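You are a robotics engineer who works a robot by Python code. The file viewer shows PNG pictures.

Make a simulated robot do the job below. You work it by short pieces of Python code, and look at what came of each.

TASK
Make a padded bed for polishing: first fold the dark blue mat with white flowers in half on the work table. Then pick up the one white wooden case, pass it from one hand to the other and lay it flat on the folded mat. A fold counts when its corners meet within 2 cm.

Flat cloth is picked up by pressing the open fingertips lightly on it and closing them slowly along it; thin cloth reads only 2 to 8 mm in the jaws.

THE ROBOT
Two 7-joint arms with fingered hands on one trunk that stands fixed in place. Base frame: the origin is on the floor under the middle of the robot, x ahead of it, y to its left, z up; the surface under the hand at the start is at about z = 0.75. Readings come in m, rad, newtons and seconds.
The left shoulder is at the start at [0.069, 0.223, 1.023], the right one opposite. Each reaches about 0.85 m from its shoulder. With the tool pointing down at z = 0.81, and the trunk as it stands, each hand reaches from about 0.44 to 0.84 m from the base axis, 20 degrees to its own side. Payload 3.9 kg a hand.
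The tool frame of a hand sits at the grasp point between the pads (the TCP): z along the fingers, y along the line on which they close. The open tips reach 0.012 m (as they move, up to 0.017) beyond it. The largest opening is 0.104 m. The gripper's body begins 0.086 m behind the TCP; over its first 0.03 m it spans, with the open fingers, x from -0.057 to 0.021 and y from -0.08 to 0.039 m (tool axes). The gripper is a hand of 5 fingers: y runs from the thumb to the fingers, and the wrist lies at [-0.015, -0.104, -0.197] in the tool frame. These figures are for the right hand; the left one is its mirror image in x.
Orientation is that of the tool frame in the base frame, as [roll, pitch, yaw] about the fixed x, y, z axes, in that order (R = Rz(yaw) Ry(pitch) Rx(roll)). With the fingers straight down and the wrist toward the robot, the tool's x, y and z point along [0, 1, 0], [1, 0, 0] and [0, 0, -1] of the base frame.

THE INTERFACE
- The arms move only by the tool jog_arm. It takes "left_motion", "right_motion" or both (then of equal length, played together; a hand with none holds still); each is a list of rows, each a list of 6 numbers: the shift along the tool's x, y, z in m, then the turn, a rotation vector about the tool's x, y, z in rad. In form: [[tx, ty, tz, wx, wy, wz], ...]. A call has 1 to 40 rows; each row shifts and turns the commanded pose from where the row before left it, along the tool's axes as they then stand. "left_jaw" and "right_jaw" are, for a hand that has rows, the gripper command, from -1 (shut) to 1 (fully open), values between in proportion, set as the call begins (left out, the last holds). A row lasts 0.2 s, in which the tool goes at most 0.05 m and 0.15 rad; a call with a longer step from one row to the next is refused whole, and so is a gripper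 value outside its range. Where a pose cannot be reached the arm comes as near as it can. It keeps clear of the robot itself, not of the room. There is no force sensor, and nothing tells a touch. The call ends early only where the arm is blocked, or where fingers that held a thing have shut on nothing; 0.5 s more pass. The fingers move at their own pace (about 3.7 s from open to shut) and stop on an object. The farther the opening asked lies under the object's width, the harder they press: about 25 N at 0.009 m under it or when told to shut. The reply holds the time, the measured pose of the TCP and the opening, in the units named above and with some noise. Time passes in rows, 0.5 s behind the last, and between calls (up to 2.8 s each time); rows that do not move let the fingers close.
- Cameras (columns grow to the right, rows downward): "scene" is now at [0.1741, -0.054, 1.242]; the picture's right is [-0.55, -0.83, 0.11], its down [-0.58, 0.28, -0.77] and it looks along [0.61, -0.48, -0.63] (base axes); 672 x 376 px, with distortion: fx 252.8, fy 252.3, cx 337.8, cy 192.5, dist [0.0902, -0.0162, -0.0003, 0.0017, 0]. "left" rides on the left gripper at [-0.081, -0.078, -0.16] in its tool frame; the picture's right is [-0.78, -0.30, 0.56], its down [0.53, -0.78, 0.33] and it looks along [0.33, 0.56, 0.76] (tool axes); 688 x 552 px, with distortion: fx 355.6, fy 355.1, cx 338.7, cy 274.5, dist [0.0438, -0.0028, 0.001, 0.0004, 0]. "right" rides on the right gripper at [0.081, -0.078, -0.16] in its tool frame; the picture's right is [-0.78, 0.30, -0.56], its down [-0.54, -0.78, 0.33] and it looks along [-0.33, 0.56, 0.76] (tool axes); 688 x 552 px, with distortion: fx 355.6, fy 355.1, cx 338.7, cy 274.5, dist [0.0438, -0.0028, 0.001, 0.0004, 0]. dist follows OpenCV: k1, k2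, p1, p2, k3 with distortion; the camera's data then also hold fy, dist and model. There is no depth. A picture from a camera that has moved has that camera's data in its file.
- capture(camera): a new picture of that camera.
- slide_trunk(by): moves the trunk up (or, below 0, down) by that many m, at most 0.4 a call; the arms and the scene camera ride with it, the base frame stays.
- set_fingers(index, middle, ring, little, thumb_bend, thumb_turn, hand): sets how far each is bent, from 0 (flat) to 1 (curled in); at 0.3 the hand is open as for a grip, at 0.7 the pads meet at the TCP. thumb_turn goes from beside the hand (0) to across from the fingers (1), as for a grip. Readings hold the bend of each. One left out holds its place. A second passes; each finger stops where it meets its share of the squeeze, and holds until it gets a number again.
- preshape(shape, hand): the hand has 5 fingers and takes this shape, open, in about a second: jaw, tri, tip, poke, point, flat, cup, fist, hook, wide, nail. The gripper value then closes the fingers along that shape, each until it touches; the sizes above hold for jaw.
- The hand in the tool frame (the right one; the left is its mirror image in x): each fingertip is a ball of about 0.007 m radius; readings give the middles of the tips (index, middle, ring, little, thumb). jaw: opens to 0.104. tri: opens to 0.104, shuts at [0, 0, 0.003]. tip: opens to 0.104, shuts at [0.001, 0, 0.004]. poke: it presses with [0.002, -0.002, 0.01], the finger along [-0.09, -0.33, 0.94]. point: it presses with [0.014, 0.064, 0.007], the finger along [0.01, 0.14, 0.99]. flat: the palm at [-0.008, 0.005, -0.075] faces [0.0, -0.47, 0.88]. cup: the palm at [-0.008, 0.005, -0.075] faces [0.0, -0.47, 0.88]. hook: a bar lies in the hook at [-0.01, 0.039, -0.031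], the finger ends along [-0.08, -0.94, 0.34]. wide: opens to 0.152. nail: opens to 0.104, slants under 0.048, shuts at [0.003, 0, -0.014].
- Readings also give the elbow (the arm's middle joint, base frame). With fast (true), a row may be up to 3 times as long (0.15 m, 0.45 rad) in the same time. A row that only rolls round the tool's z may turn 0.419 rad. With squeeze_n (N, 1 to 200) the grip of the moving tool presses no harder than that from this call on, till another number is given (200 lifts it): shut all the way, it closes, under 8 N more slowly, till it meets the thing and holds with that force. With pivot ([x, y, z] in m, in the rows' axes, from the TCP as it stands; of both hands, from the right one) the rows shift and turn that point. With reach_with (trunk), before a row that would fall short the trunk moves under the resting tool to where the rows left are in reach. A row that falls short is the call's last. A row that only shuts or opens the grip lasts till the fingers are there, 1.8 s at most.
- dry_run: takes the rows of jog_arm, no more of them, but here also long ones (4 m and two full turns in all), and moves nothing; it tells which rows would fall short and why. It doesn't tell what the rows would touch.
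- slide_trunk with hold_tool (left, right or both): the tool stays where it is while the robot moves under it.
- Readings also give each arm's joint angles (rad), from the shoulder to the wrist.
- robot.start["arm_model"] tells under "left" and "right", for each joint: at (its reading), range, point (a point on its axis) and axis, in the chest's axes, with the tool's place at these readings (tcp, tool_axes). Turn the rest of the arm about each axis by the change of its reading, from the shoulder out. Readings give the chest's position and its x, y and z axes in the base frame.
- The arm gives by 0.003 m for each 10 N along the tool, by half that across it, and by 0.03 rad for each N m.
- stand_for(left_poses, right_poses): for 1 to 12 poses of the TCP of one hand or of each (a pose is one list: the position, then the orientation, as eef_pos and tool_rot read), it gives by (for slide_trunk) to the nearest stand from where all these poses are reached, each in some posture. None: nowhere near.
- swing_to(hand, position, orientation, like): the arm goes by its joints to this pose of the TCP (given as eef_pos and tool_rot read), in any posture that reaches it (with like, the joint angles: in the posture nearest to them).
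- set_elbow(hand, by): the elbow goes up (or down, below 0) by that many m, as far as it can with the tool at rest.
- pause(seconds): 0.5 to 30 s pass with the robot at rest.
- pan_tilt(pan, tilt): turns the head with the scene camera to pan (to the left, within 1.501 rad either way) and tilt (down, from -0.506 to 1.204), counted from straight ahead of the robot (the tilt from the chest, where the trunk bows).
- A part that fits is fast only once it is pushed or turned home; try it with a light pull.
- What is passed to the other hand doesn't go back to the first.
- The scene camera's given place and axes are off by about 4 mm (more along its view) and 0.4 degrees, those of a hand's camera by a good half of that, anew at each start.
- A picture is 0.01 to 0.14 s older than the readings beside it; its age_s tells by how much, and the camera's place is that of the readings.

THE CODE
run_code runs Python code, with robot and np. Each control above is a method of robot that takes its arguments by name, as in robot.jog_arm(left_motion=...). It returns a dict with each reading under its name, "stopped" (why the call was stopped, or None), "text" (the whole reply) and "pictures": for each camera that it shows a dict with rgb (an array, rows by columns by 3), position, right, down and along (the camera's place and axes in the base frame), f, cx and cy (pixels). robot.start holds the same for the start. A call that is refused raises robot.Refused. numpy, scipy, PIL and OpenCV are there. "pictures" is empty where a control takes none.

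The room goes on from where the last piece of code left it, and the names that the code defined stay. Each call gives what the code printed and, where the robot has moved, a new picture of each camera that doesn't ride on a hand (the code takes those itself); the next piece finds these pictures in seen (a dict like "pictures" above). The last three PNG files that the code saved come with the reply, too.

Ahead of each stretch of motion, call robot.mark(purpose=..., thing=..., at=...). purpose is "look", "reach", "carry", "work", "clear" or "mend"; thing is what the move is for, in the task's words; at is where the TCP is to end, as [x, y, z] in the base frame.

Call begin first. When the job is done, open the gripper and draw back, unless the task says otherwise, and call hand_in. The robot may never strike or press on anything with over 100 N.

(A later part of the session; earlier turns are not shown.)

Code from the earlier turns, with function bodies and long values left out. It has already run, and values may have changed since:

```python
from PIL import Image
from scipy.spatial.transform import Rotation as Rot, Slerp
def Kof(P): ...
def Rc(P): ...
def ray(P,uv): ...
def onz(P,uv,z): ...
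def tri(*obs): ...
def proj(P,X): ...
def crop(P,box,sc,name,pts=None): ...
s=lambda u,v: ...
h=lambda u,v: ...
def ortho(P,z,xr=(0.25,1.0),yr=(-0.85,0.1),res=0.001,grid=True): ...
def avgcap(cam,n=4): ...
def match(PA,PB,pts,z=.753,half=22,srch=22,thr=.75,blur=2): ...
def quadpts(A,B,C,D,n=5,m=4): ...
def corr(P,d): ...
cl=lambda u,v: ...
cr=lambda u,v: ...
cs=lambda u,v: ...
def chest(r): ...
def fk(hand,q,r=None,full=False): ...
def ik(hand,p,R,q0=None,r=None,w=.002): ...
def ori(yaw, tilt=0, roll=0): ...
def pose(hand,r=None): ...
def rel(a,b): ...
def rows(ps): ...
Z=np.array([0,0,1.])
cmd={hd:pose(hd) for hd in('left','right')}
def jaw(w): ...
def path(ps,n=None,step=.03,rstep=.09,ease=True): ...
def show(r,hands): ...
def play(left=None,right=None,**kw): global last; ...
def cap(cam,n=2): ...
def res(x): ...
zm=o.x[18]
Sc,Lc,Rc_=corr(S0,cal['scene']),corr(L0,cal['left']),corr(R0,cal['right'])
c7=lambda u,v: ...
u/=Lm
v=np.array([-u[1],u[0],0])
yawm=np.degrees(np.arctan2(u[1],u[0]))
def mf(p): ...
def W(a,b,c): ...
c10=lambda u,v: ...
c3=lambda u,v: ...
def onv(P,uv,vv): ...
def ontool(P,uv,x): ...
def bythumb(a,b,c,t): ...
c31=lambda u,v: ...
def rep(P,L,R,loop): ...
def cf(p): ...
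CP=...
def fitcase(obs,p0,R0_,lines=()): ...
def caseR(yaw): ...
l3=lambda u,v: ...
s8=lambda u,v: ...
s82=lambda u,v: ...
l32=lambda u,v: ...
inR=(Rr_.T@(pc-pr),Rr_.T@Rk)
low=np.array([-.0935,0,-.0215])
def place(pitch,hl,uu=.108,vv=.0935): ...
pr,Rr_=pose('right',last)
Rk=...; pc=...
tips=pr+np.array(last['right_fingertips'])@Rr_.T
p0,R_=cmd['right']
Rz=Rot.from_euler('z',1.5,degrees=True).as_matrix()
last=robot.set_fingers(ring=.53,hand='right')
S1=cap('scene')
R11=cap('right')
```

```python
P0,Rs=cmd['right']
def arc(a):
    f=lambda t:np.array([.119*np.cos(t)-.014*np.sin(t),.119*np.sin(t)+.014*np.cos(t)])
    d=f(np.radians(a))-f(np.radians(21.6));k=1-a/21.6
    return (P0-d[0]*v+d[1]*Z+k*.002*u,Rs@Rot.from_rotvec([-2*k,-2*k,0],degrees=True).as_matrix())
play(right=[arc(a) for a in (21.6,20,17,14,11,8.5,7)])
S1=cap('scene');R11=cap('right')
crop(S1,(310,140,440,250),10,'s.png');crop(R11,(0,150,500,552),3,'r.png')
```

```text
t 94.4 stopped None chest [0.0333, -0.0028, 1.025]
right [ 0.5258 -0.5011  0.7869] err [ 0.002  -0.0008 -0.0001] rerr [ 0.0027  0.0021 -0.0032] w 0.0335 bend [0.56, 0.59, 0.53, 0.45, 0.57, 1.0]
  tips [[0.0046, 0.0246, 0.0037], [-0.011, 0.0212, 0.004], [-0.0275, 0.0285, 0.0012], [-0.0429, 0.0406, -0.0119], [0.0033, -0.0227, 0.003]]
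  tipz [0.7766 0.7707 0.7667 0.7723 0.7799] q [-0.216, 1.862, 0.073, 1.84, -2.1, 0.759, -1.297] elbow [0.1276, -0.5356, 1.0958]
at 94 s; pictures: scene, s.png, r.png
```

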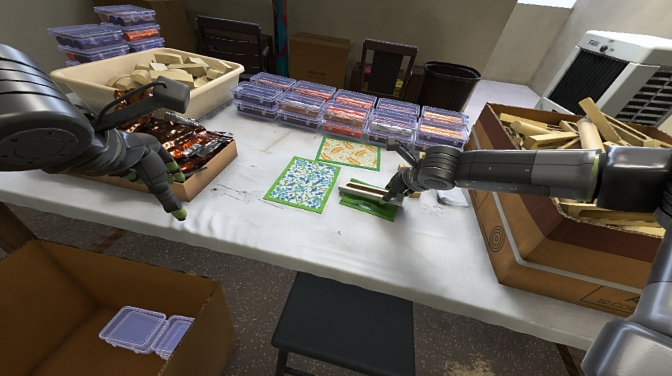

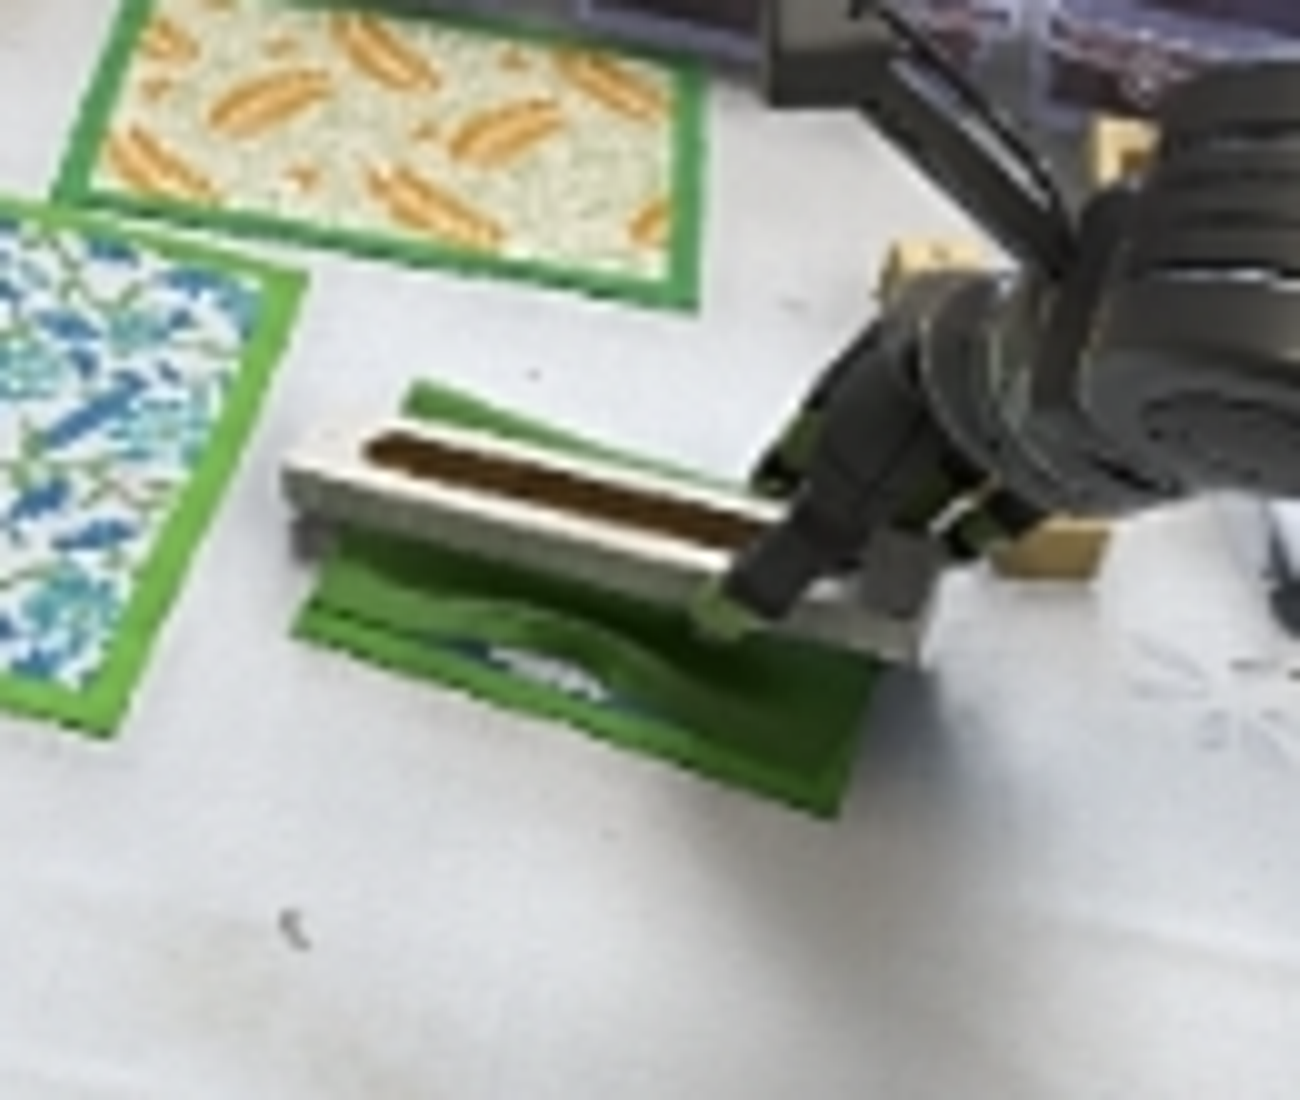

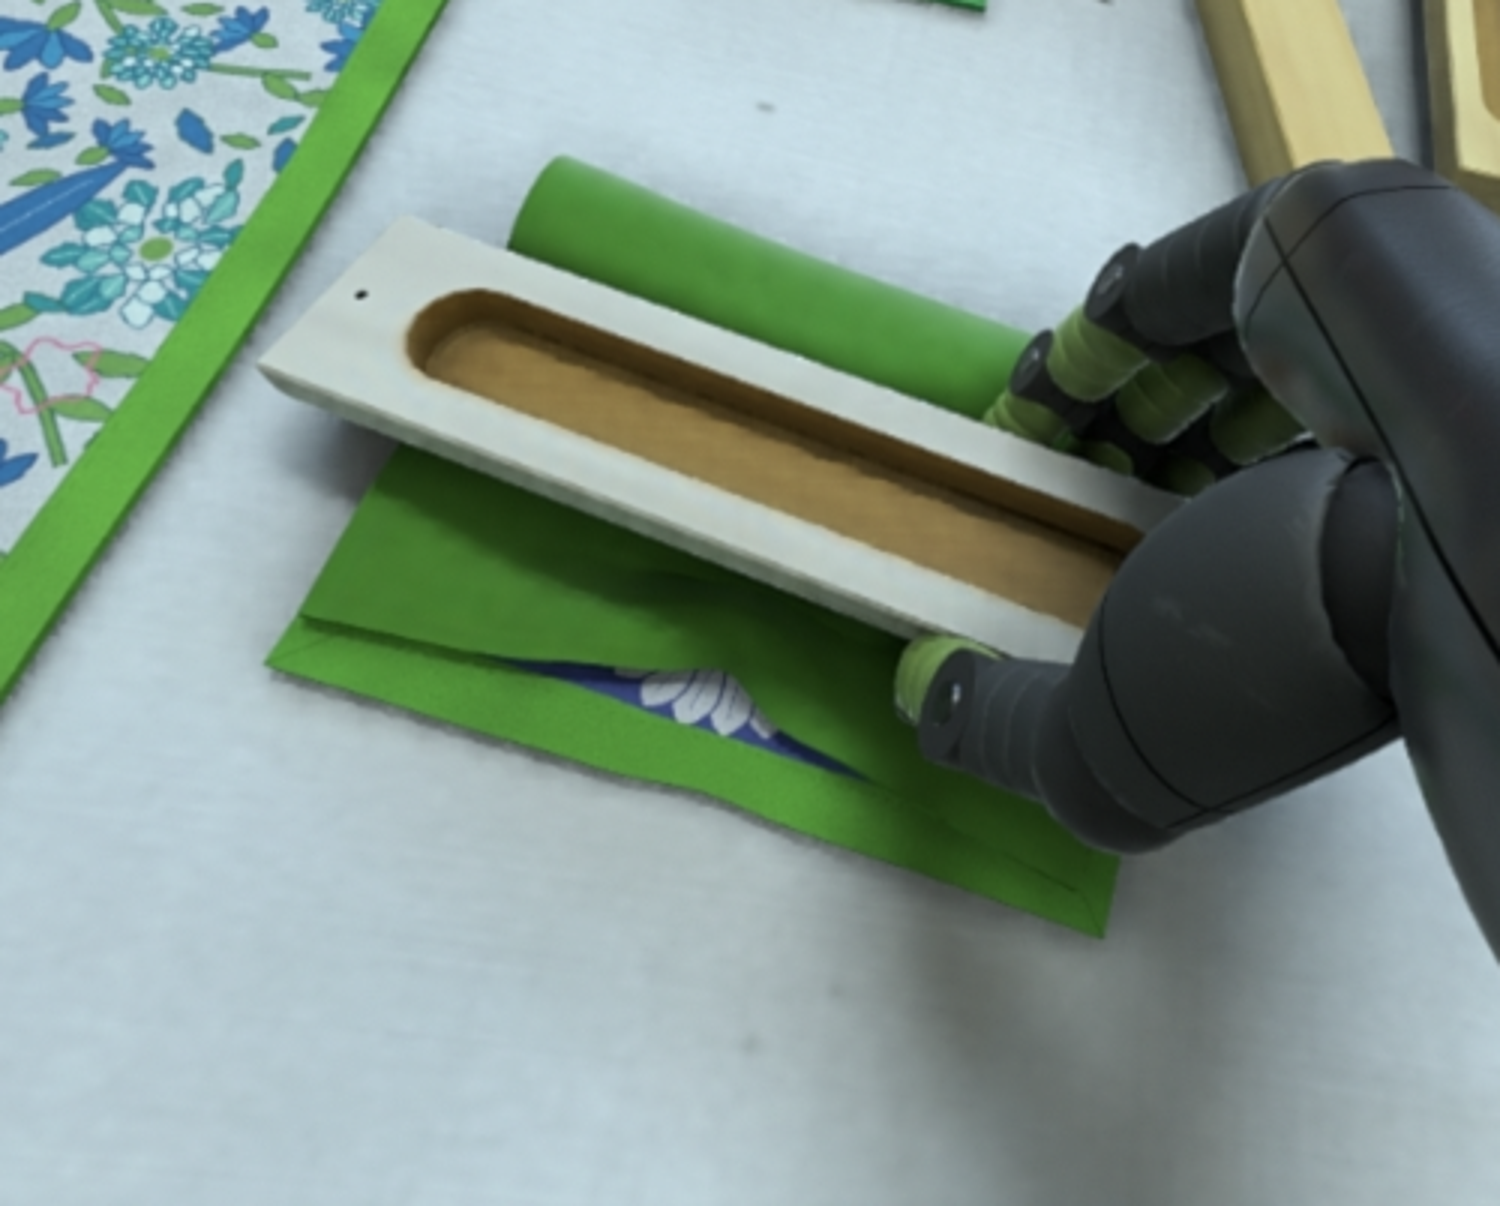

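```python
e_=arc(.5);e_=(e_[0],e_[1]@Rot.from_rotvec([0,-2.5,0],degrees=True).as_matrix())
play(right=path([cmd['right'],e_],n=4))
S1=cap('scene');R11=cap('right')
crop(S1,(310,140,440,250),10,'s.png');crop(R11,(0,150,500,552),3,'r.png')
```

```text
t 95.7 stopped None chest [0.0331, -0.0026, 1.025]
right [ 0.5252 -0.5025  0.7748] err [ 0.003  -0.0002  0.0011] rerr [-0.0029  0.0014  0.0001] w 0.0336 bend [0.56, 0.58, 0.53, 0.45, 0.57, 1.0]
  tips [[0.0046, 0.0246, 0.0037], [-0.0109, 0.0217, 0.0038], [-0.0263, 0.0282, 0.0007], [-0.0429, 0.0406, -0.0119], [0.0033, -0.0227, 0.003]]
  tipz [0.7645 0.7596 0.7572 0.7632 0.7672] q [-0.319, 1.913, 0.115, 1.826, -2.122, 0.763, -1.25] elbow [0.1451, -0.5328, 1.1047]
at 96 s; pictures: scene, s.png, r.png
```

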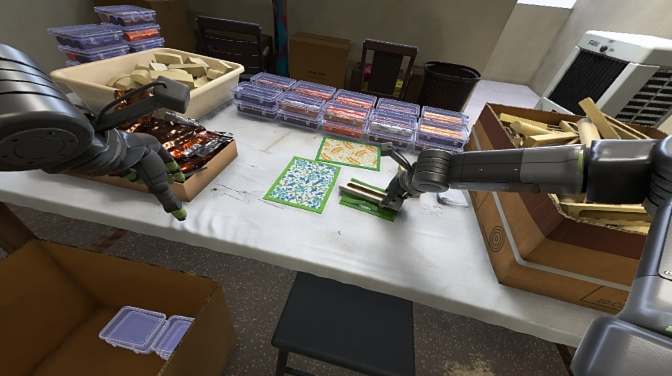

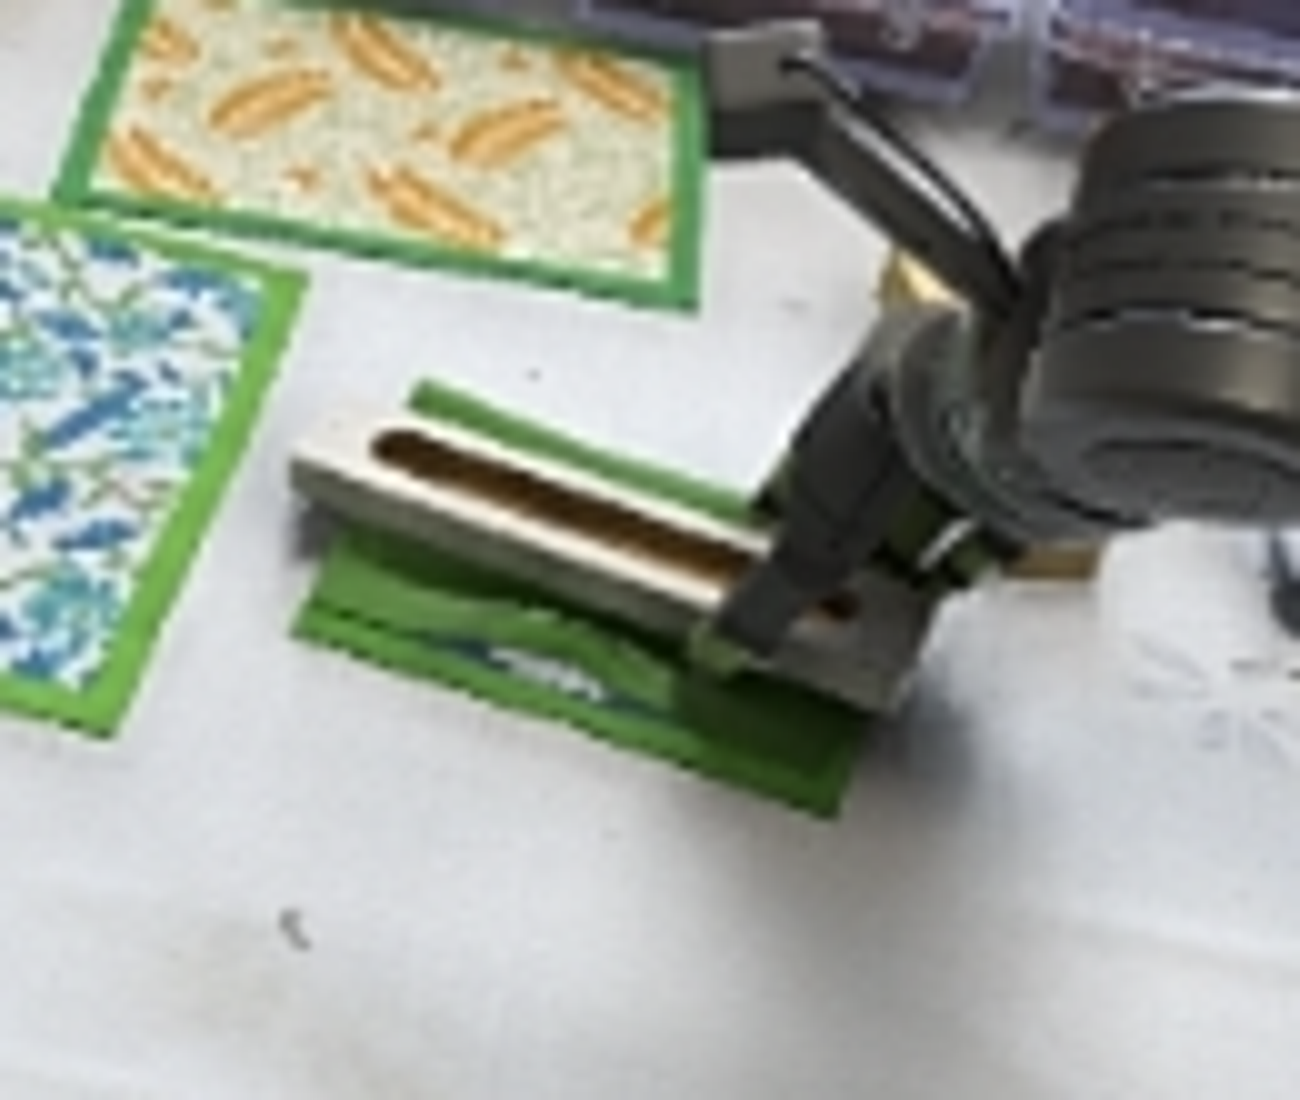

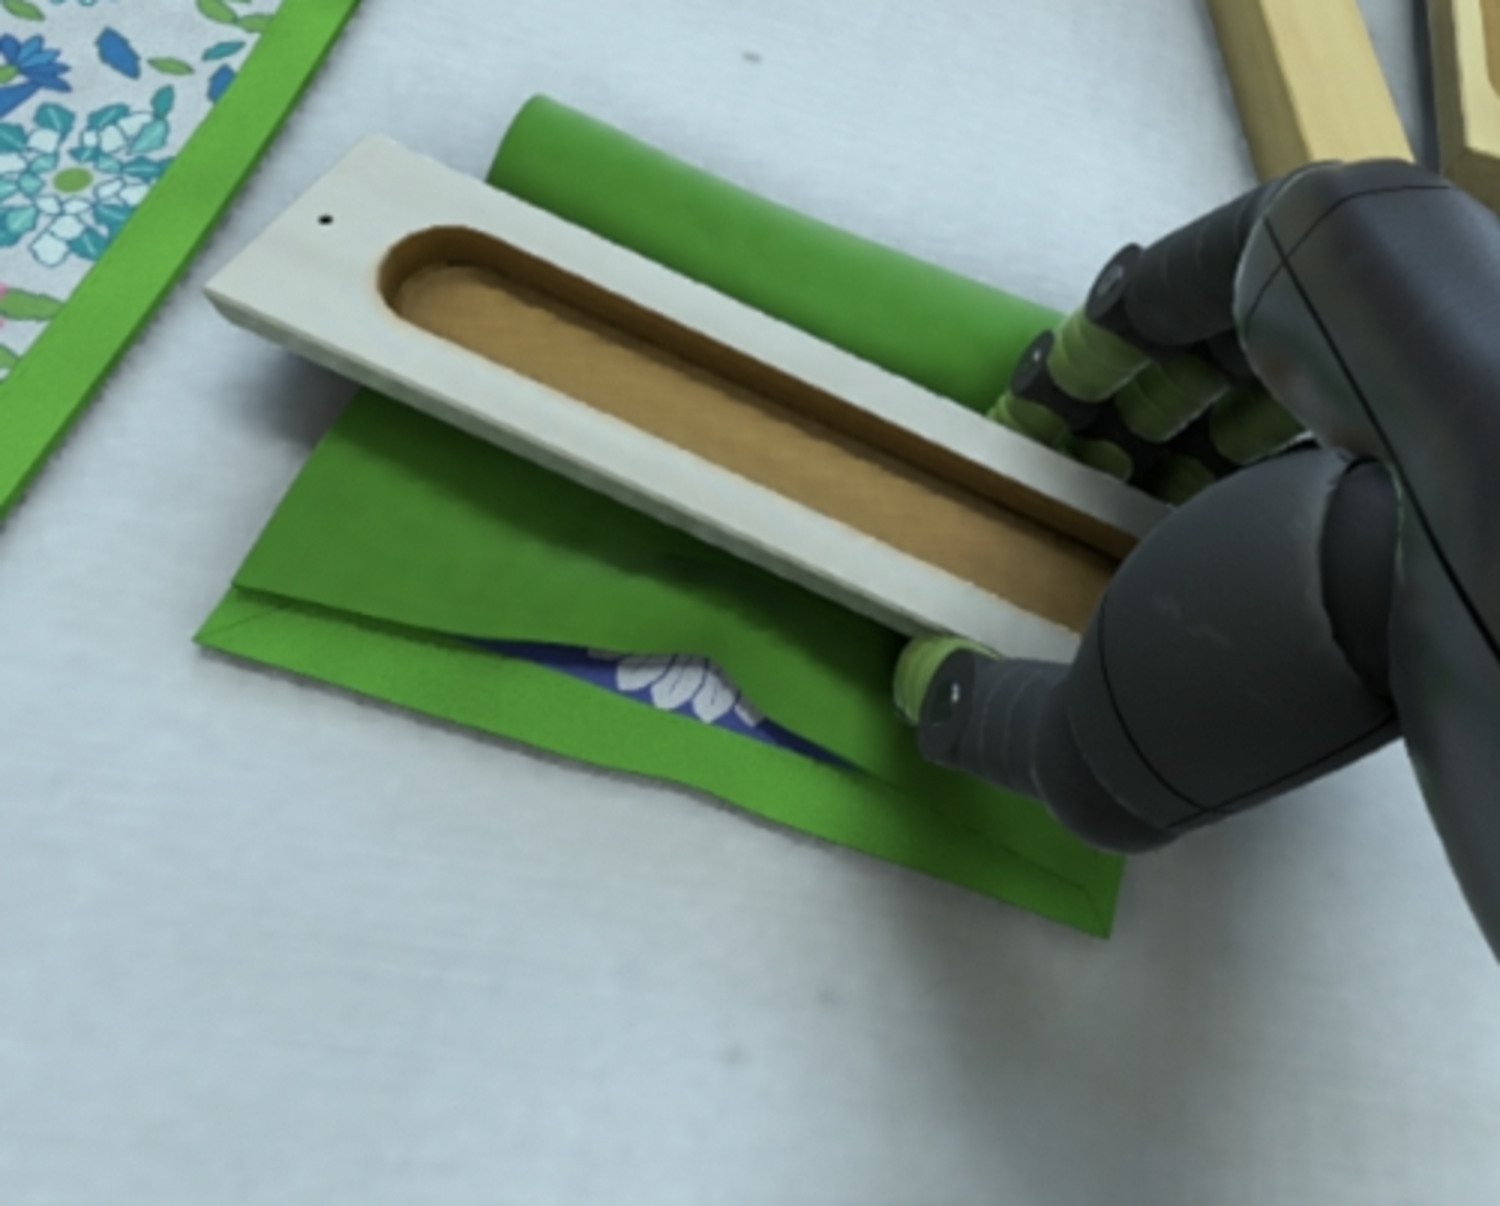

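```python
pc,Rk=fitcase([(R11,'hA',c3(325,219)),(R11,'Af',c3(372,131)),(R11,'An',c3(204,288)),(S1,'An',c10(291,455)),(S1,'Bn',c10(893,695))],W(.108,0,.026),caseR(yawm),
 [(R11,'Af','Bf',c3(1170,505)),(R11,'Af','Bf',c3(800,327)),(R11,'An','Bn',c3(1005,656)),(S1,'Af','Bf',c10(740,528)),(S1,'An','Bn',c10(690,608))])
print(mf(pc),Rot.from_matrix(caseR(yawm).T@Rk).as_euler('xyz',degrees=True))
pr,Rr_=pose('right',last);tips=pr+np.array(last['right_fingertips'])@Rr_.T
print('tips in case',(tips-pc)@Rk);print('ends',mf(pc+Rk@low),mf(pc+Rk@(low*[-1,1,1])))
```

```text
res [ 1.   0.4 -1.6 -0.8  0.8 -0.4 -0.5 -0.2  1.2 -1.5 -0.3 -1.3  0.2  0.2  0.6]
[0.1143 0.0044 0.0257] [ 1.2368 -2.2175 -7.5782]
tips in case [[ 0.0393  0.0205 -0.0084]
 [ 0.0539  0.0181 -0.0139]
 [ 0.069   0.0253 -0.0169]
 [ 0.0882  0.0393 -0.012 ]
 [ 0.0436 -0.0265 -0.0049]]
ends [0.1269 0.0961 0.0006] [ 0.1023 -0.0891  0.0078]
at 96 s; pictures: none, as the robot has not moved
```

```python
p0,R_=cmd['right'];tg=(p0-.0025*Z,R_)
play(right=path([cmd['right'],tg],n=2))
end=(tg[0]+.15*Z-.02*u-.005*v,ori(yawm+6,0,8))
robot.mark(purpose='clear',thing='white wooden case',at=[float(x) for x in end[0]])
play(right=[tg]*4+path([tg,(tg[0]+.04*Z,R_),end],n=11),right_jaw=jaw(.06))
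S1=cap('scene',6);R11=cap('right',4)
crop(S1,(310,140,440,250),10,'s.png');crop(R11,(100,150,450,450),4,'r.png')
```

```text
t 96.5 stopped None chest [0.0329, -0.0024, 1.0251]
right [ 0.525  -0.5029  0.7716] err [ 0.0028 -0.0006  0.0004] rerr [-0.0069  0.0022 -0.0028] w 0.0336 bend [0.56, 0.58, 0.54, 0.45, 0.57, 0.99]
  tips [[0.0046, 0.0246, 0.0037], [-0.0109, 0.0217, 0.0038], [-0.0263, 0.0282, 0.0007], [-0.0429, 0.0406, -0.0119], [0.0033, -0.0227, 0.003]]
  tipz [0.7614 0.7565 0.7541 0.7601 0.7639] q [-0.326, 1.913, 0.119, 1.827, -2.136, 0.763, -1.241] elbow [0.1457, -0.5312, 1.1016]
t 100.4 stopped None chest [0.0333, -0.0026, 1.025]
right [ 0.5076 -0.4905  0.9197] err [ 0.0016 -0.0009 -0.0015] rerr [-0.0019 -0.0016  0.002 ] w 0.06 bend [0.47, 0.47, 0.47, 0.47, 0.47, 1.0]
  tips [[0.0058, 0.037, 0.0042], [-0.0116, 0.0367, 0.0044], [-0.0276, 0.0379, -0.0005], [-0.0418, 0.0398, -0.0122], [-0.0007, -0.0381, 0.0031]]
  tipz [0.9094 0.9068 0.9095 0.9191 0.9095] q [0.082, 2.089, 0.045, 1.859, -1.714, 0.988, -1.754] elbow [0.1133, -0.507, 1.1759]
at 100 s; pictures: scene, s.png, r.png
```

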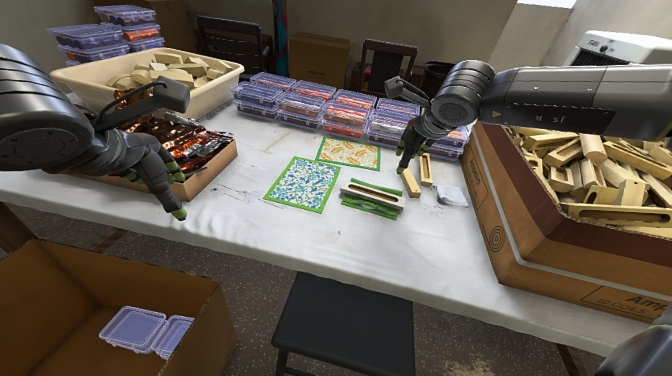

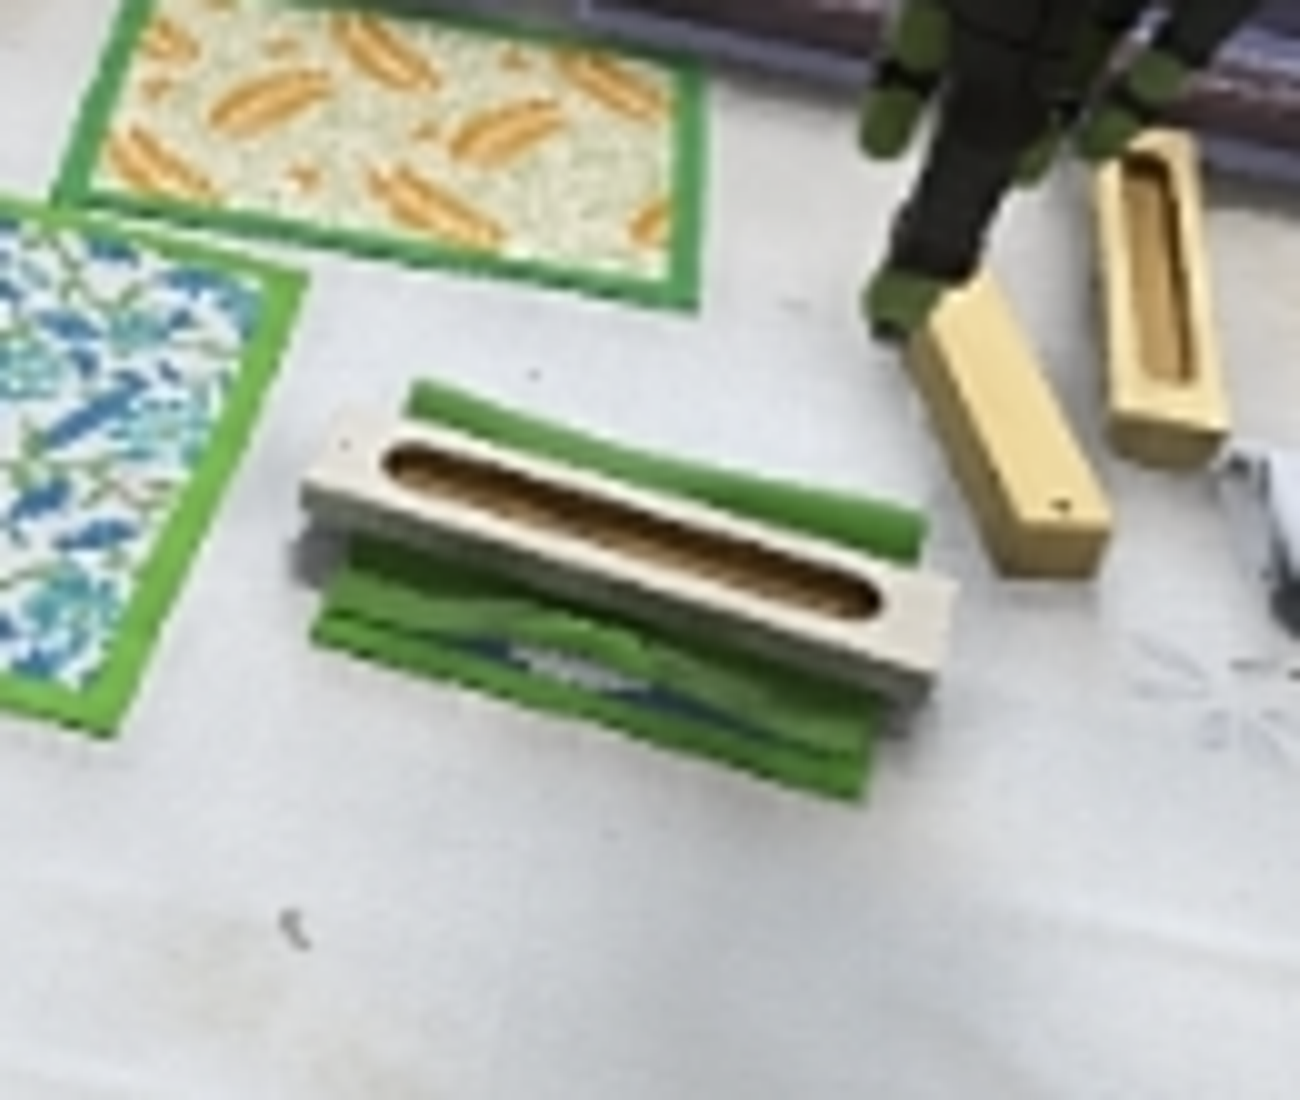

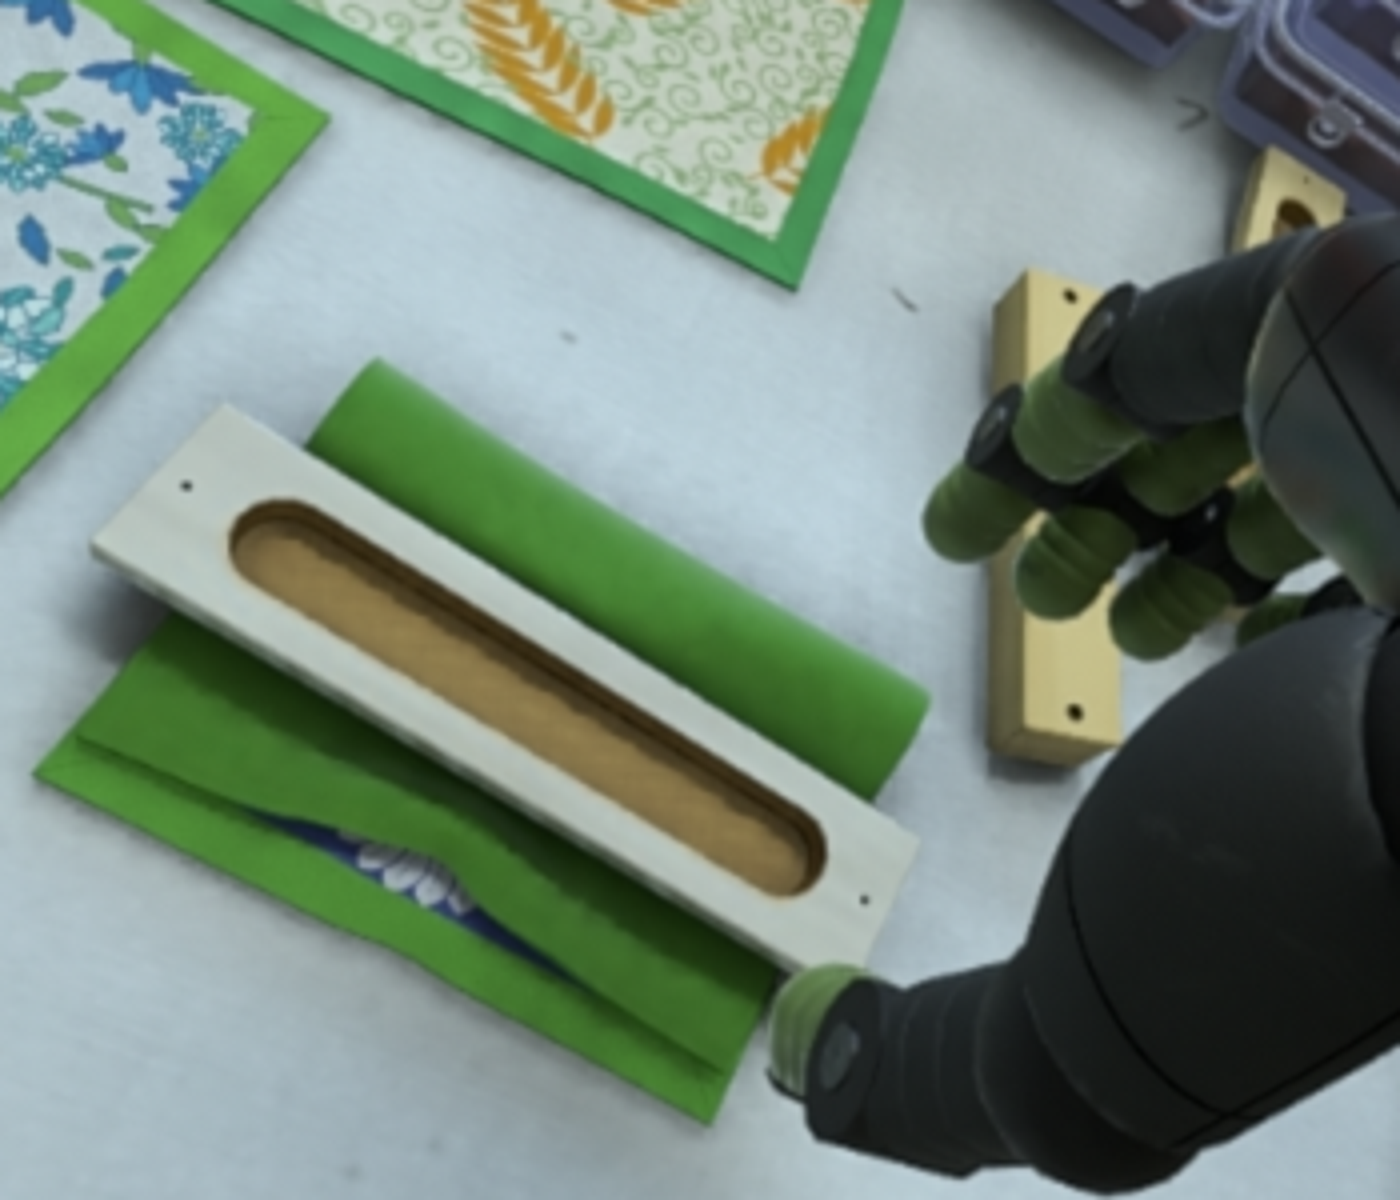

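```python
c4=lambda u,v:(100+u/4-.5,150+v/4-.5)
bl,br=onz(R11,c4(33,773),zm),onz(R11,c4(710,1126),zm)
tl=tri((R11,c4(78,734)),(S1,c10(328,603)));tr=tri((R11,c4(724,1070)),(S1,c10(862,757)))
print(mf([bl,br,tl[0],tr[0]]),tl[1],tr[1],'gaps',np.linalg.norm(tl[0]-bl),np.linalg.norm(tr[0]-br))
for z in (.003,.006,.01): print(z,np.linalg.norm(onz(R11,c4(78,734),zm+z)-bl),np.linalg.norm(onz(R11,c4(724,1070),zm+z)-br))
pc,Rk=fitcase([(R11,'hA',c4(186,486)),(R11,'hB',c4(865,900)),(R11,'Af',c4(225,401)),(R11,'An',c4(90,545)),(R11,'Bf',c4(922,840)),(S1,'An',c10(302,483)),(S1,'Bn',c10(935,672)),(S1,'hA',c10(346,442))],pc,Rk)
print(mf(pc),Rot.from_matrix(caseR(yawm).T@Rk).as_euler('xyz',degrees=True))
Image.fromarray(np.vstack([ortho(Sc,.752,grid=False),ortho(S1,.752,grid=False)])).save('s.png')
```

```text
[[ 0.0585  0.0737  0.    ]
 [ 0.0633 -0.0844  0.    ]
 [ 0.0676  0.0713  0.0056]
 [ 0.0737 -0.0809  0.0053]] [0.0001, 0.0001] [0.0006, 0.0006] gaps 0.010998322948810141 0.012187801187913752
0.003 0.010308906268239807 0.011726254490991902
0.006 0.011157344558885816 0.012509825067850729
0.01 0.013384086847504804 0.014594025977347855
res [ 0.5  0.3  0.  -0.1 -1.   0.2  0.2 -0.8  0.4  0.2 -0.1 -0.1  0.4  0.9 -0.2  0.4]
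[ 0.1171 -0.0019  0.0221] [6.2612 0.6889 0.5363]
at 100 s; pictures: s.png
```

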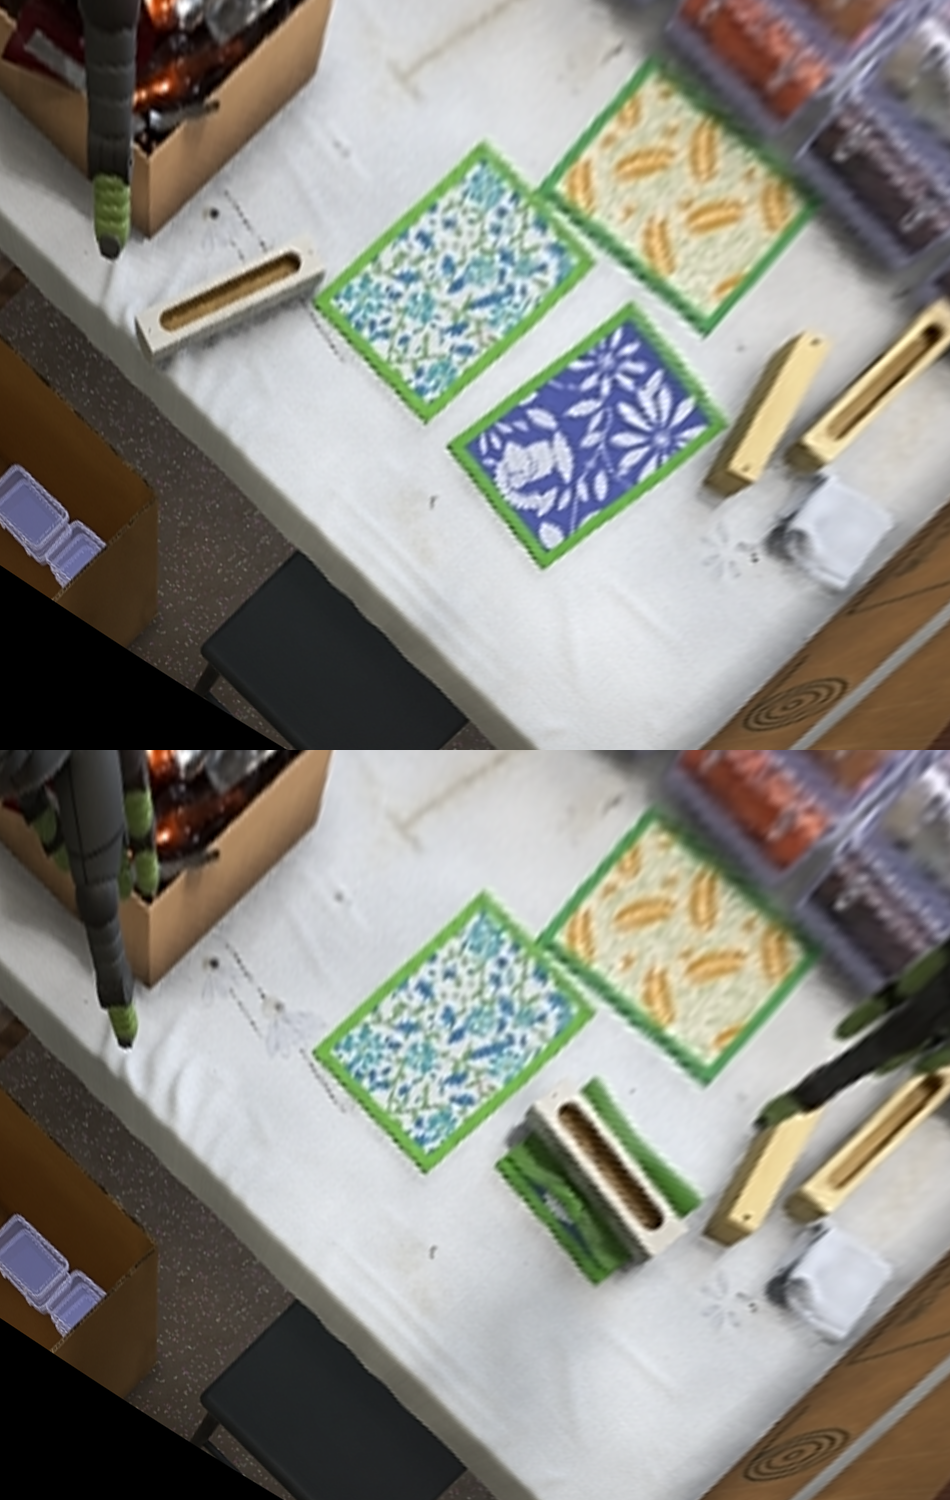

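Request:
hand_in()

```text
Handed in.
```

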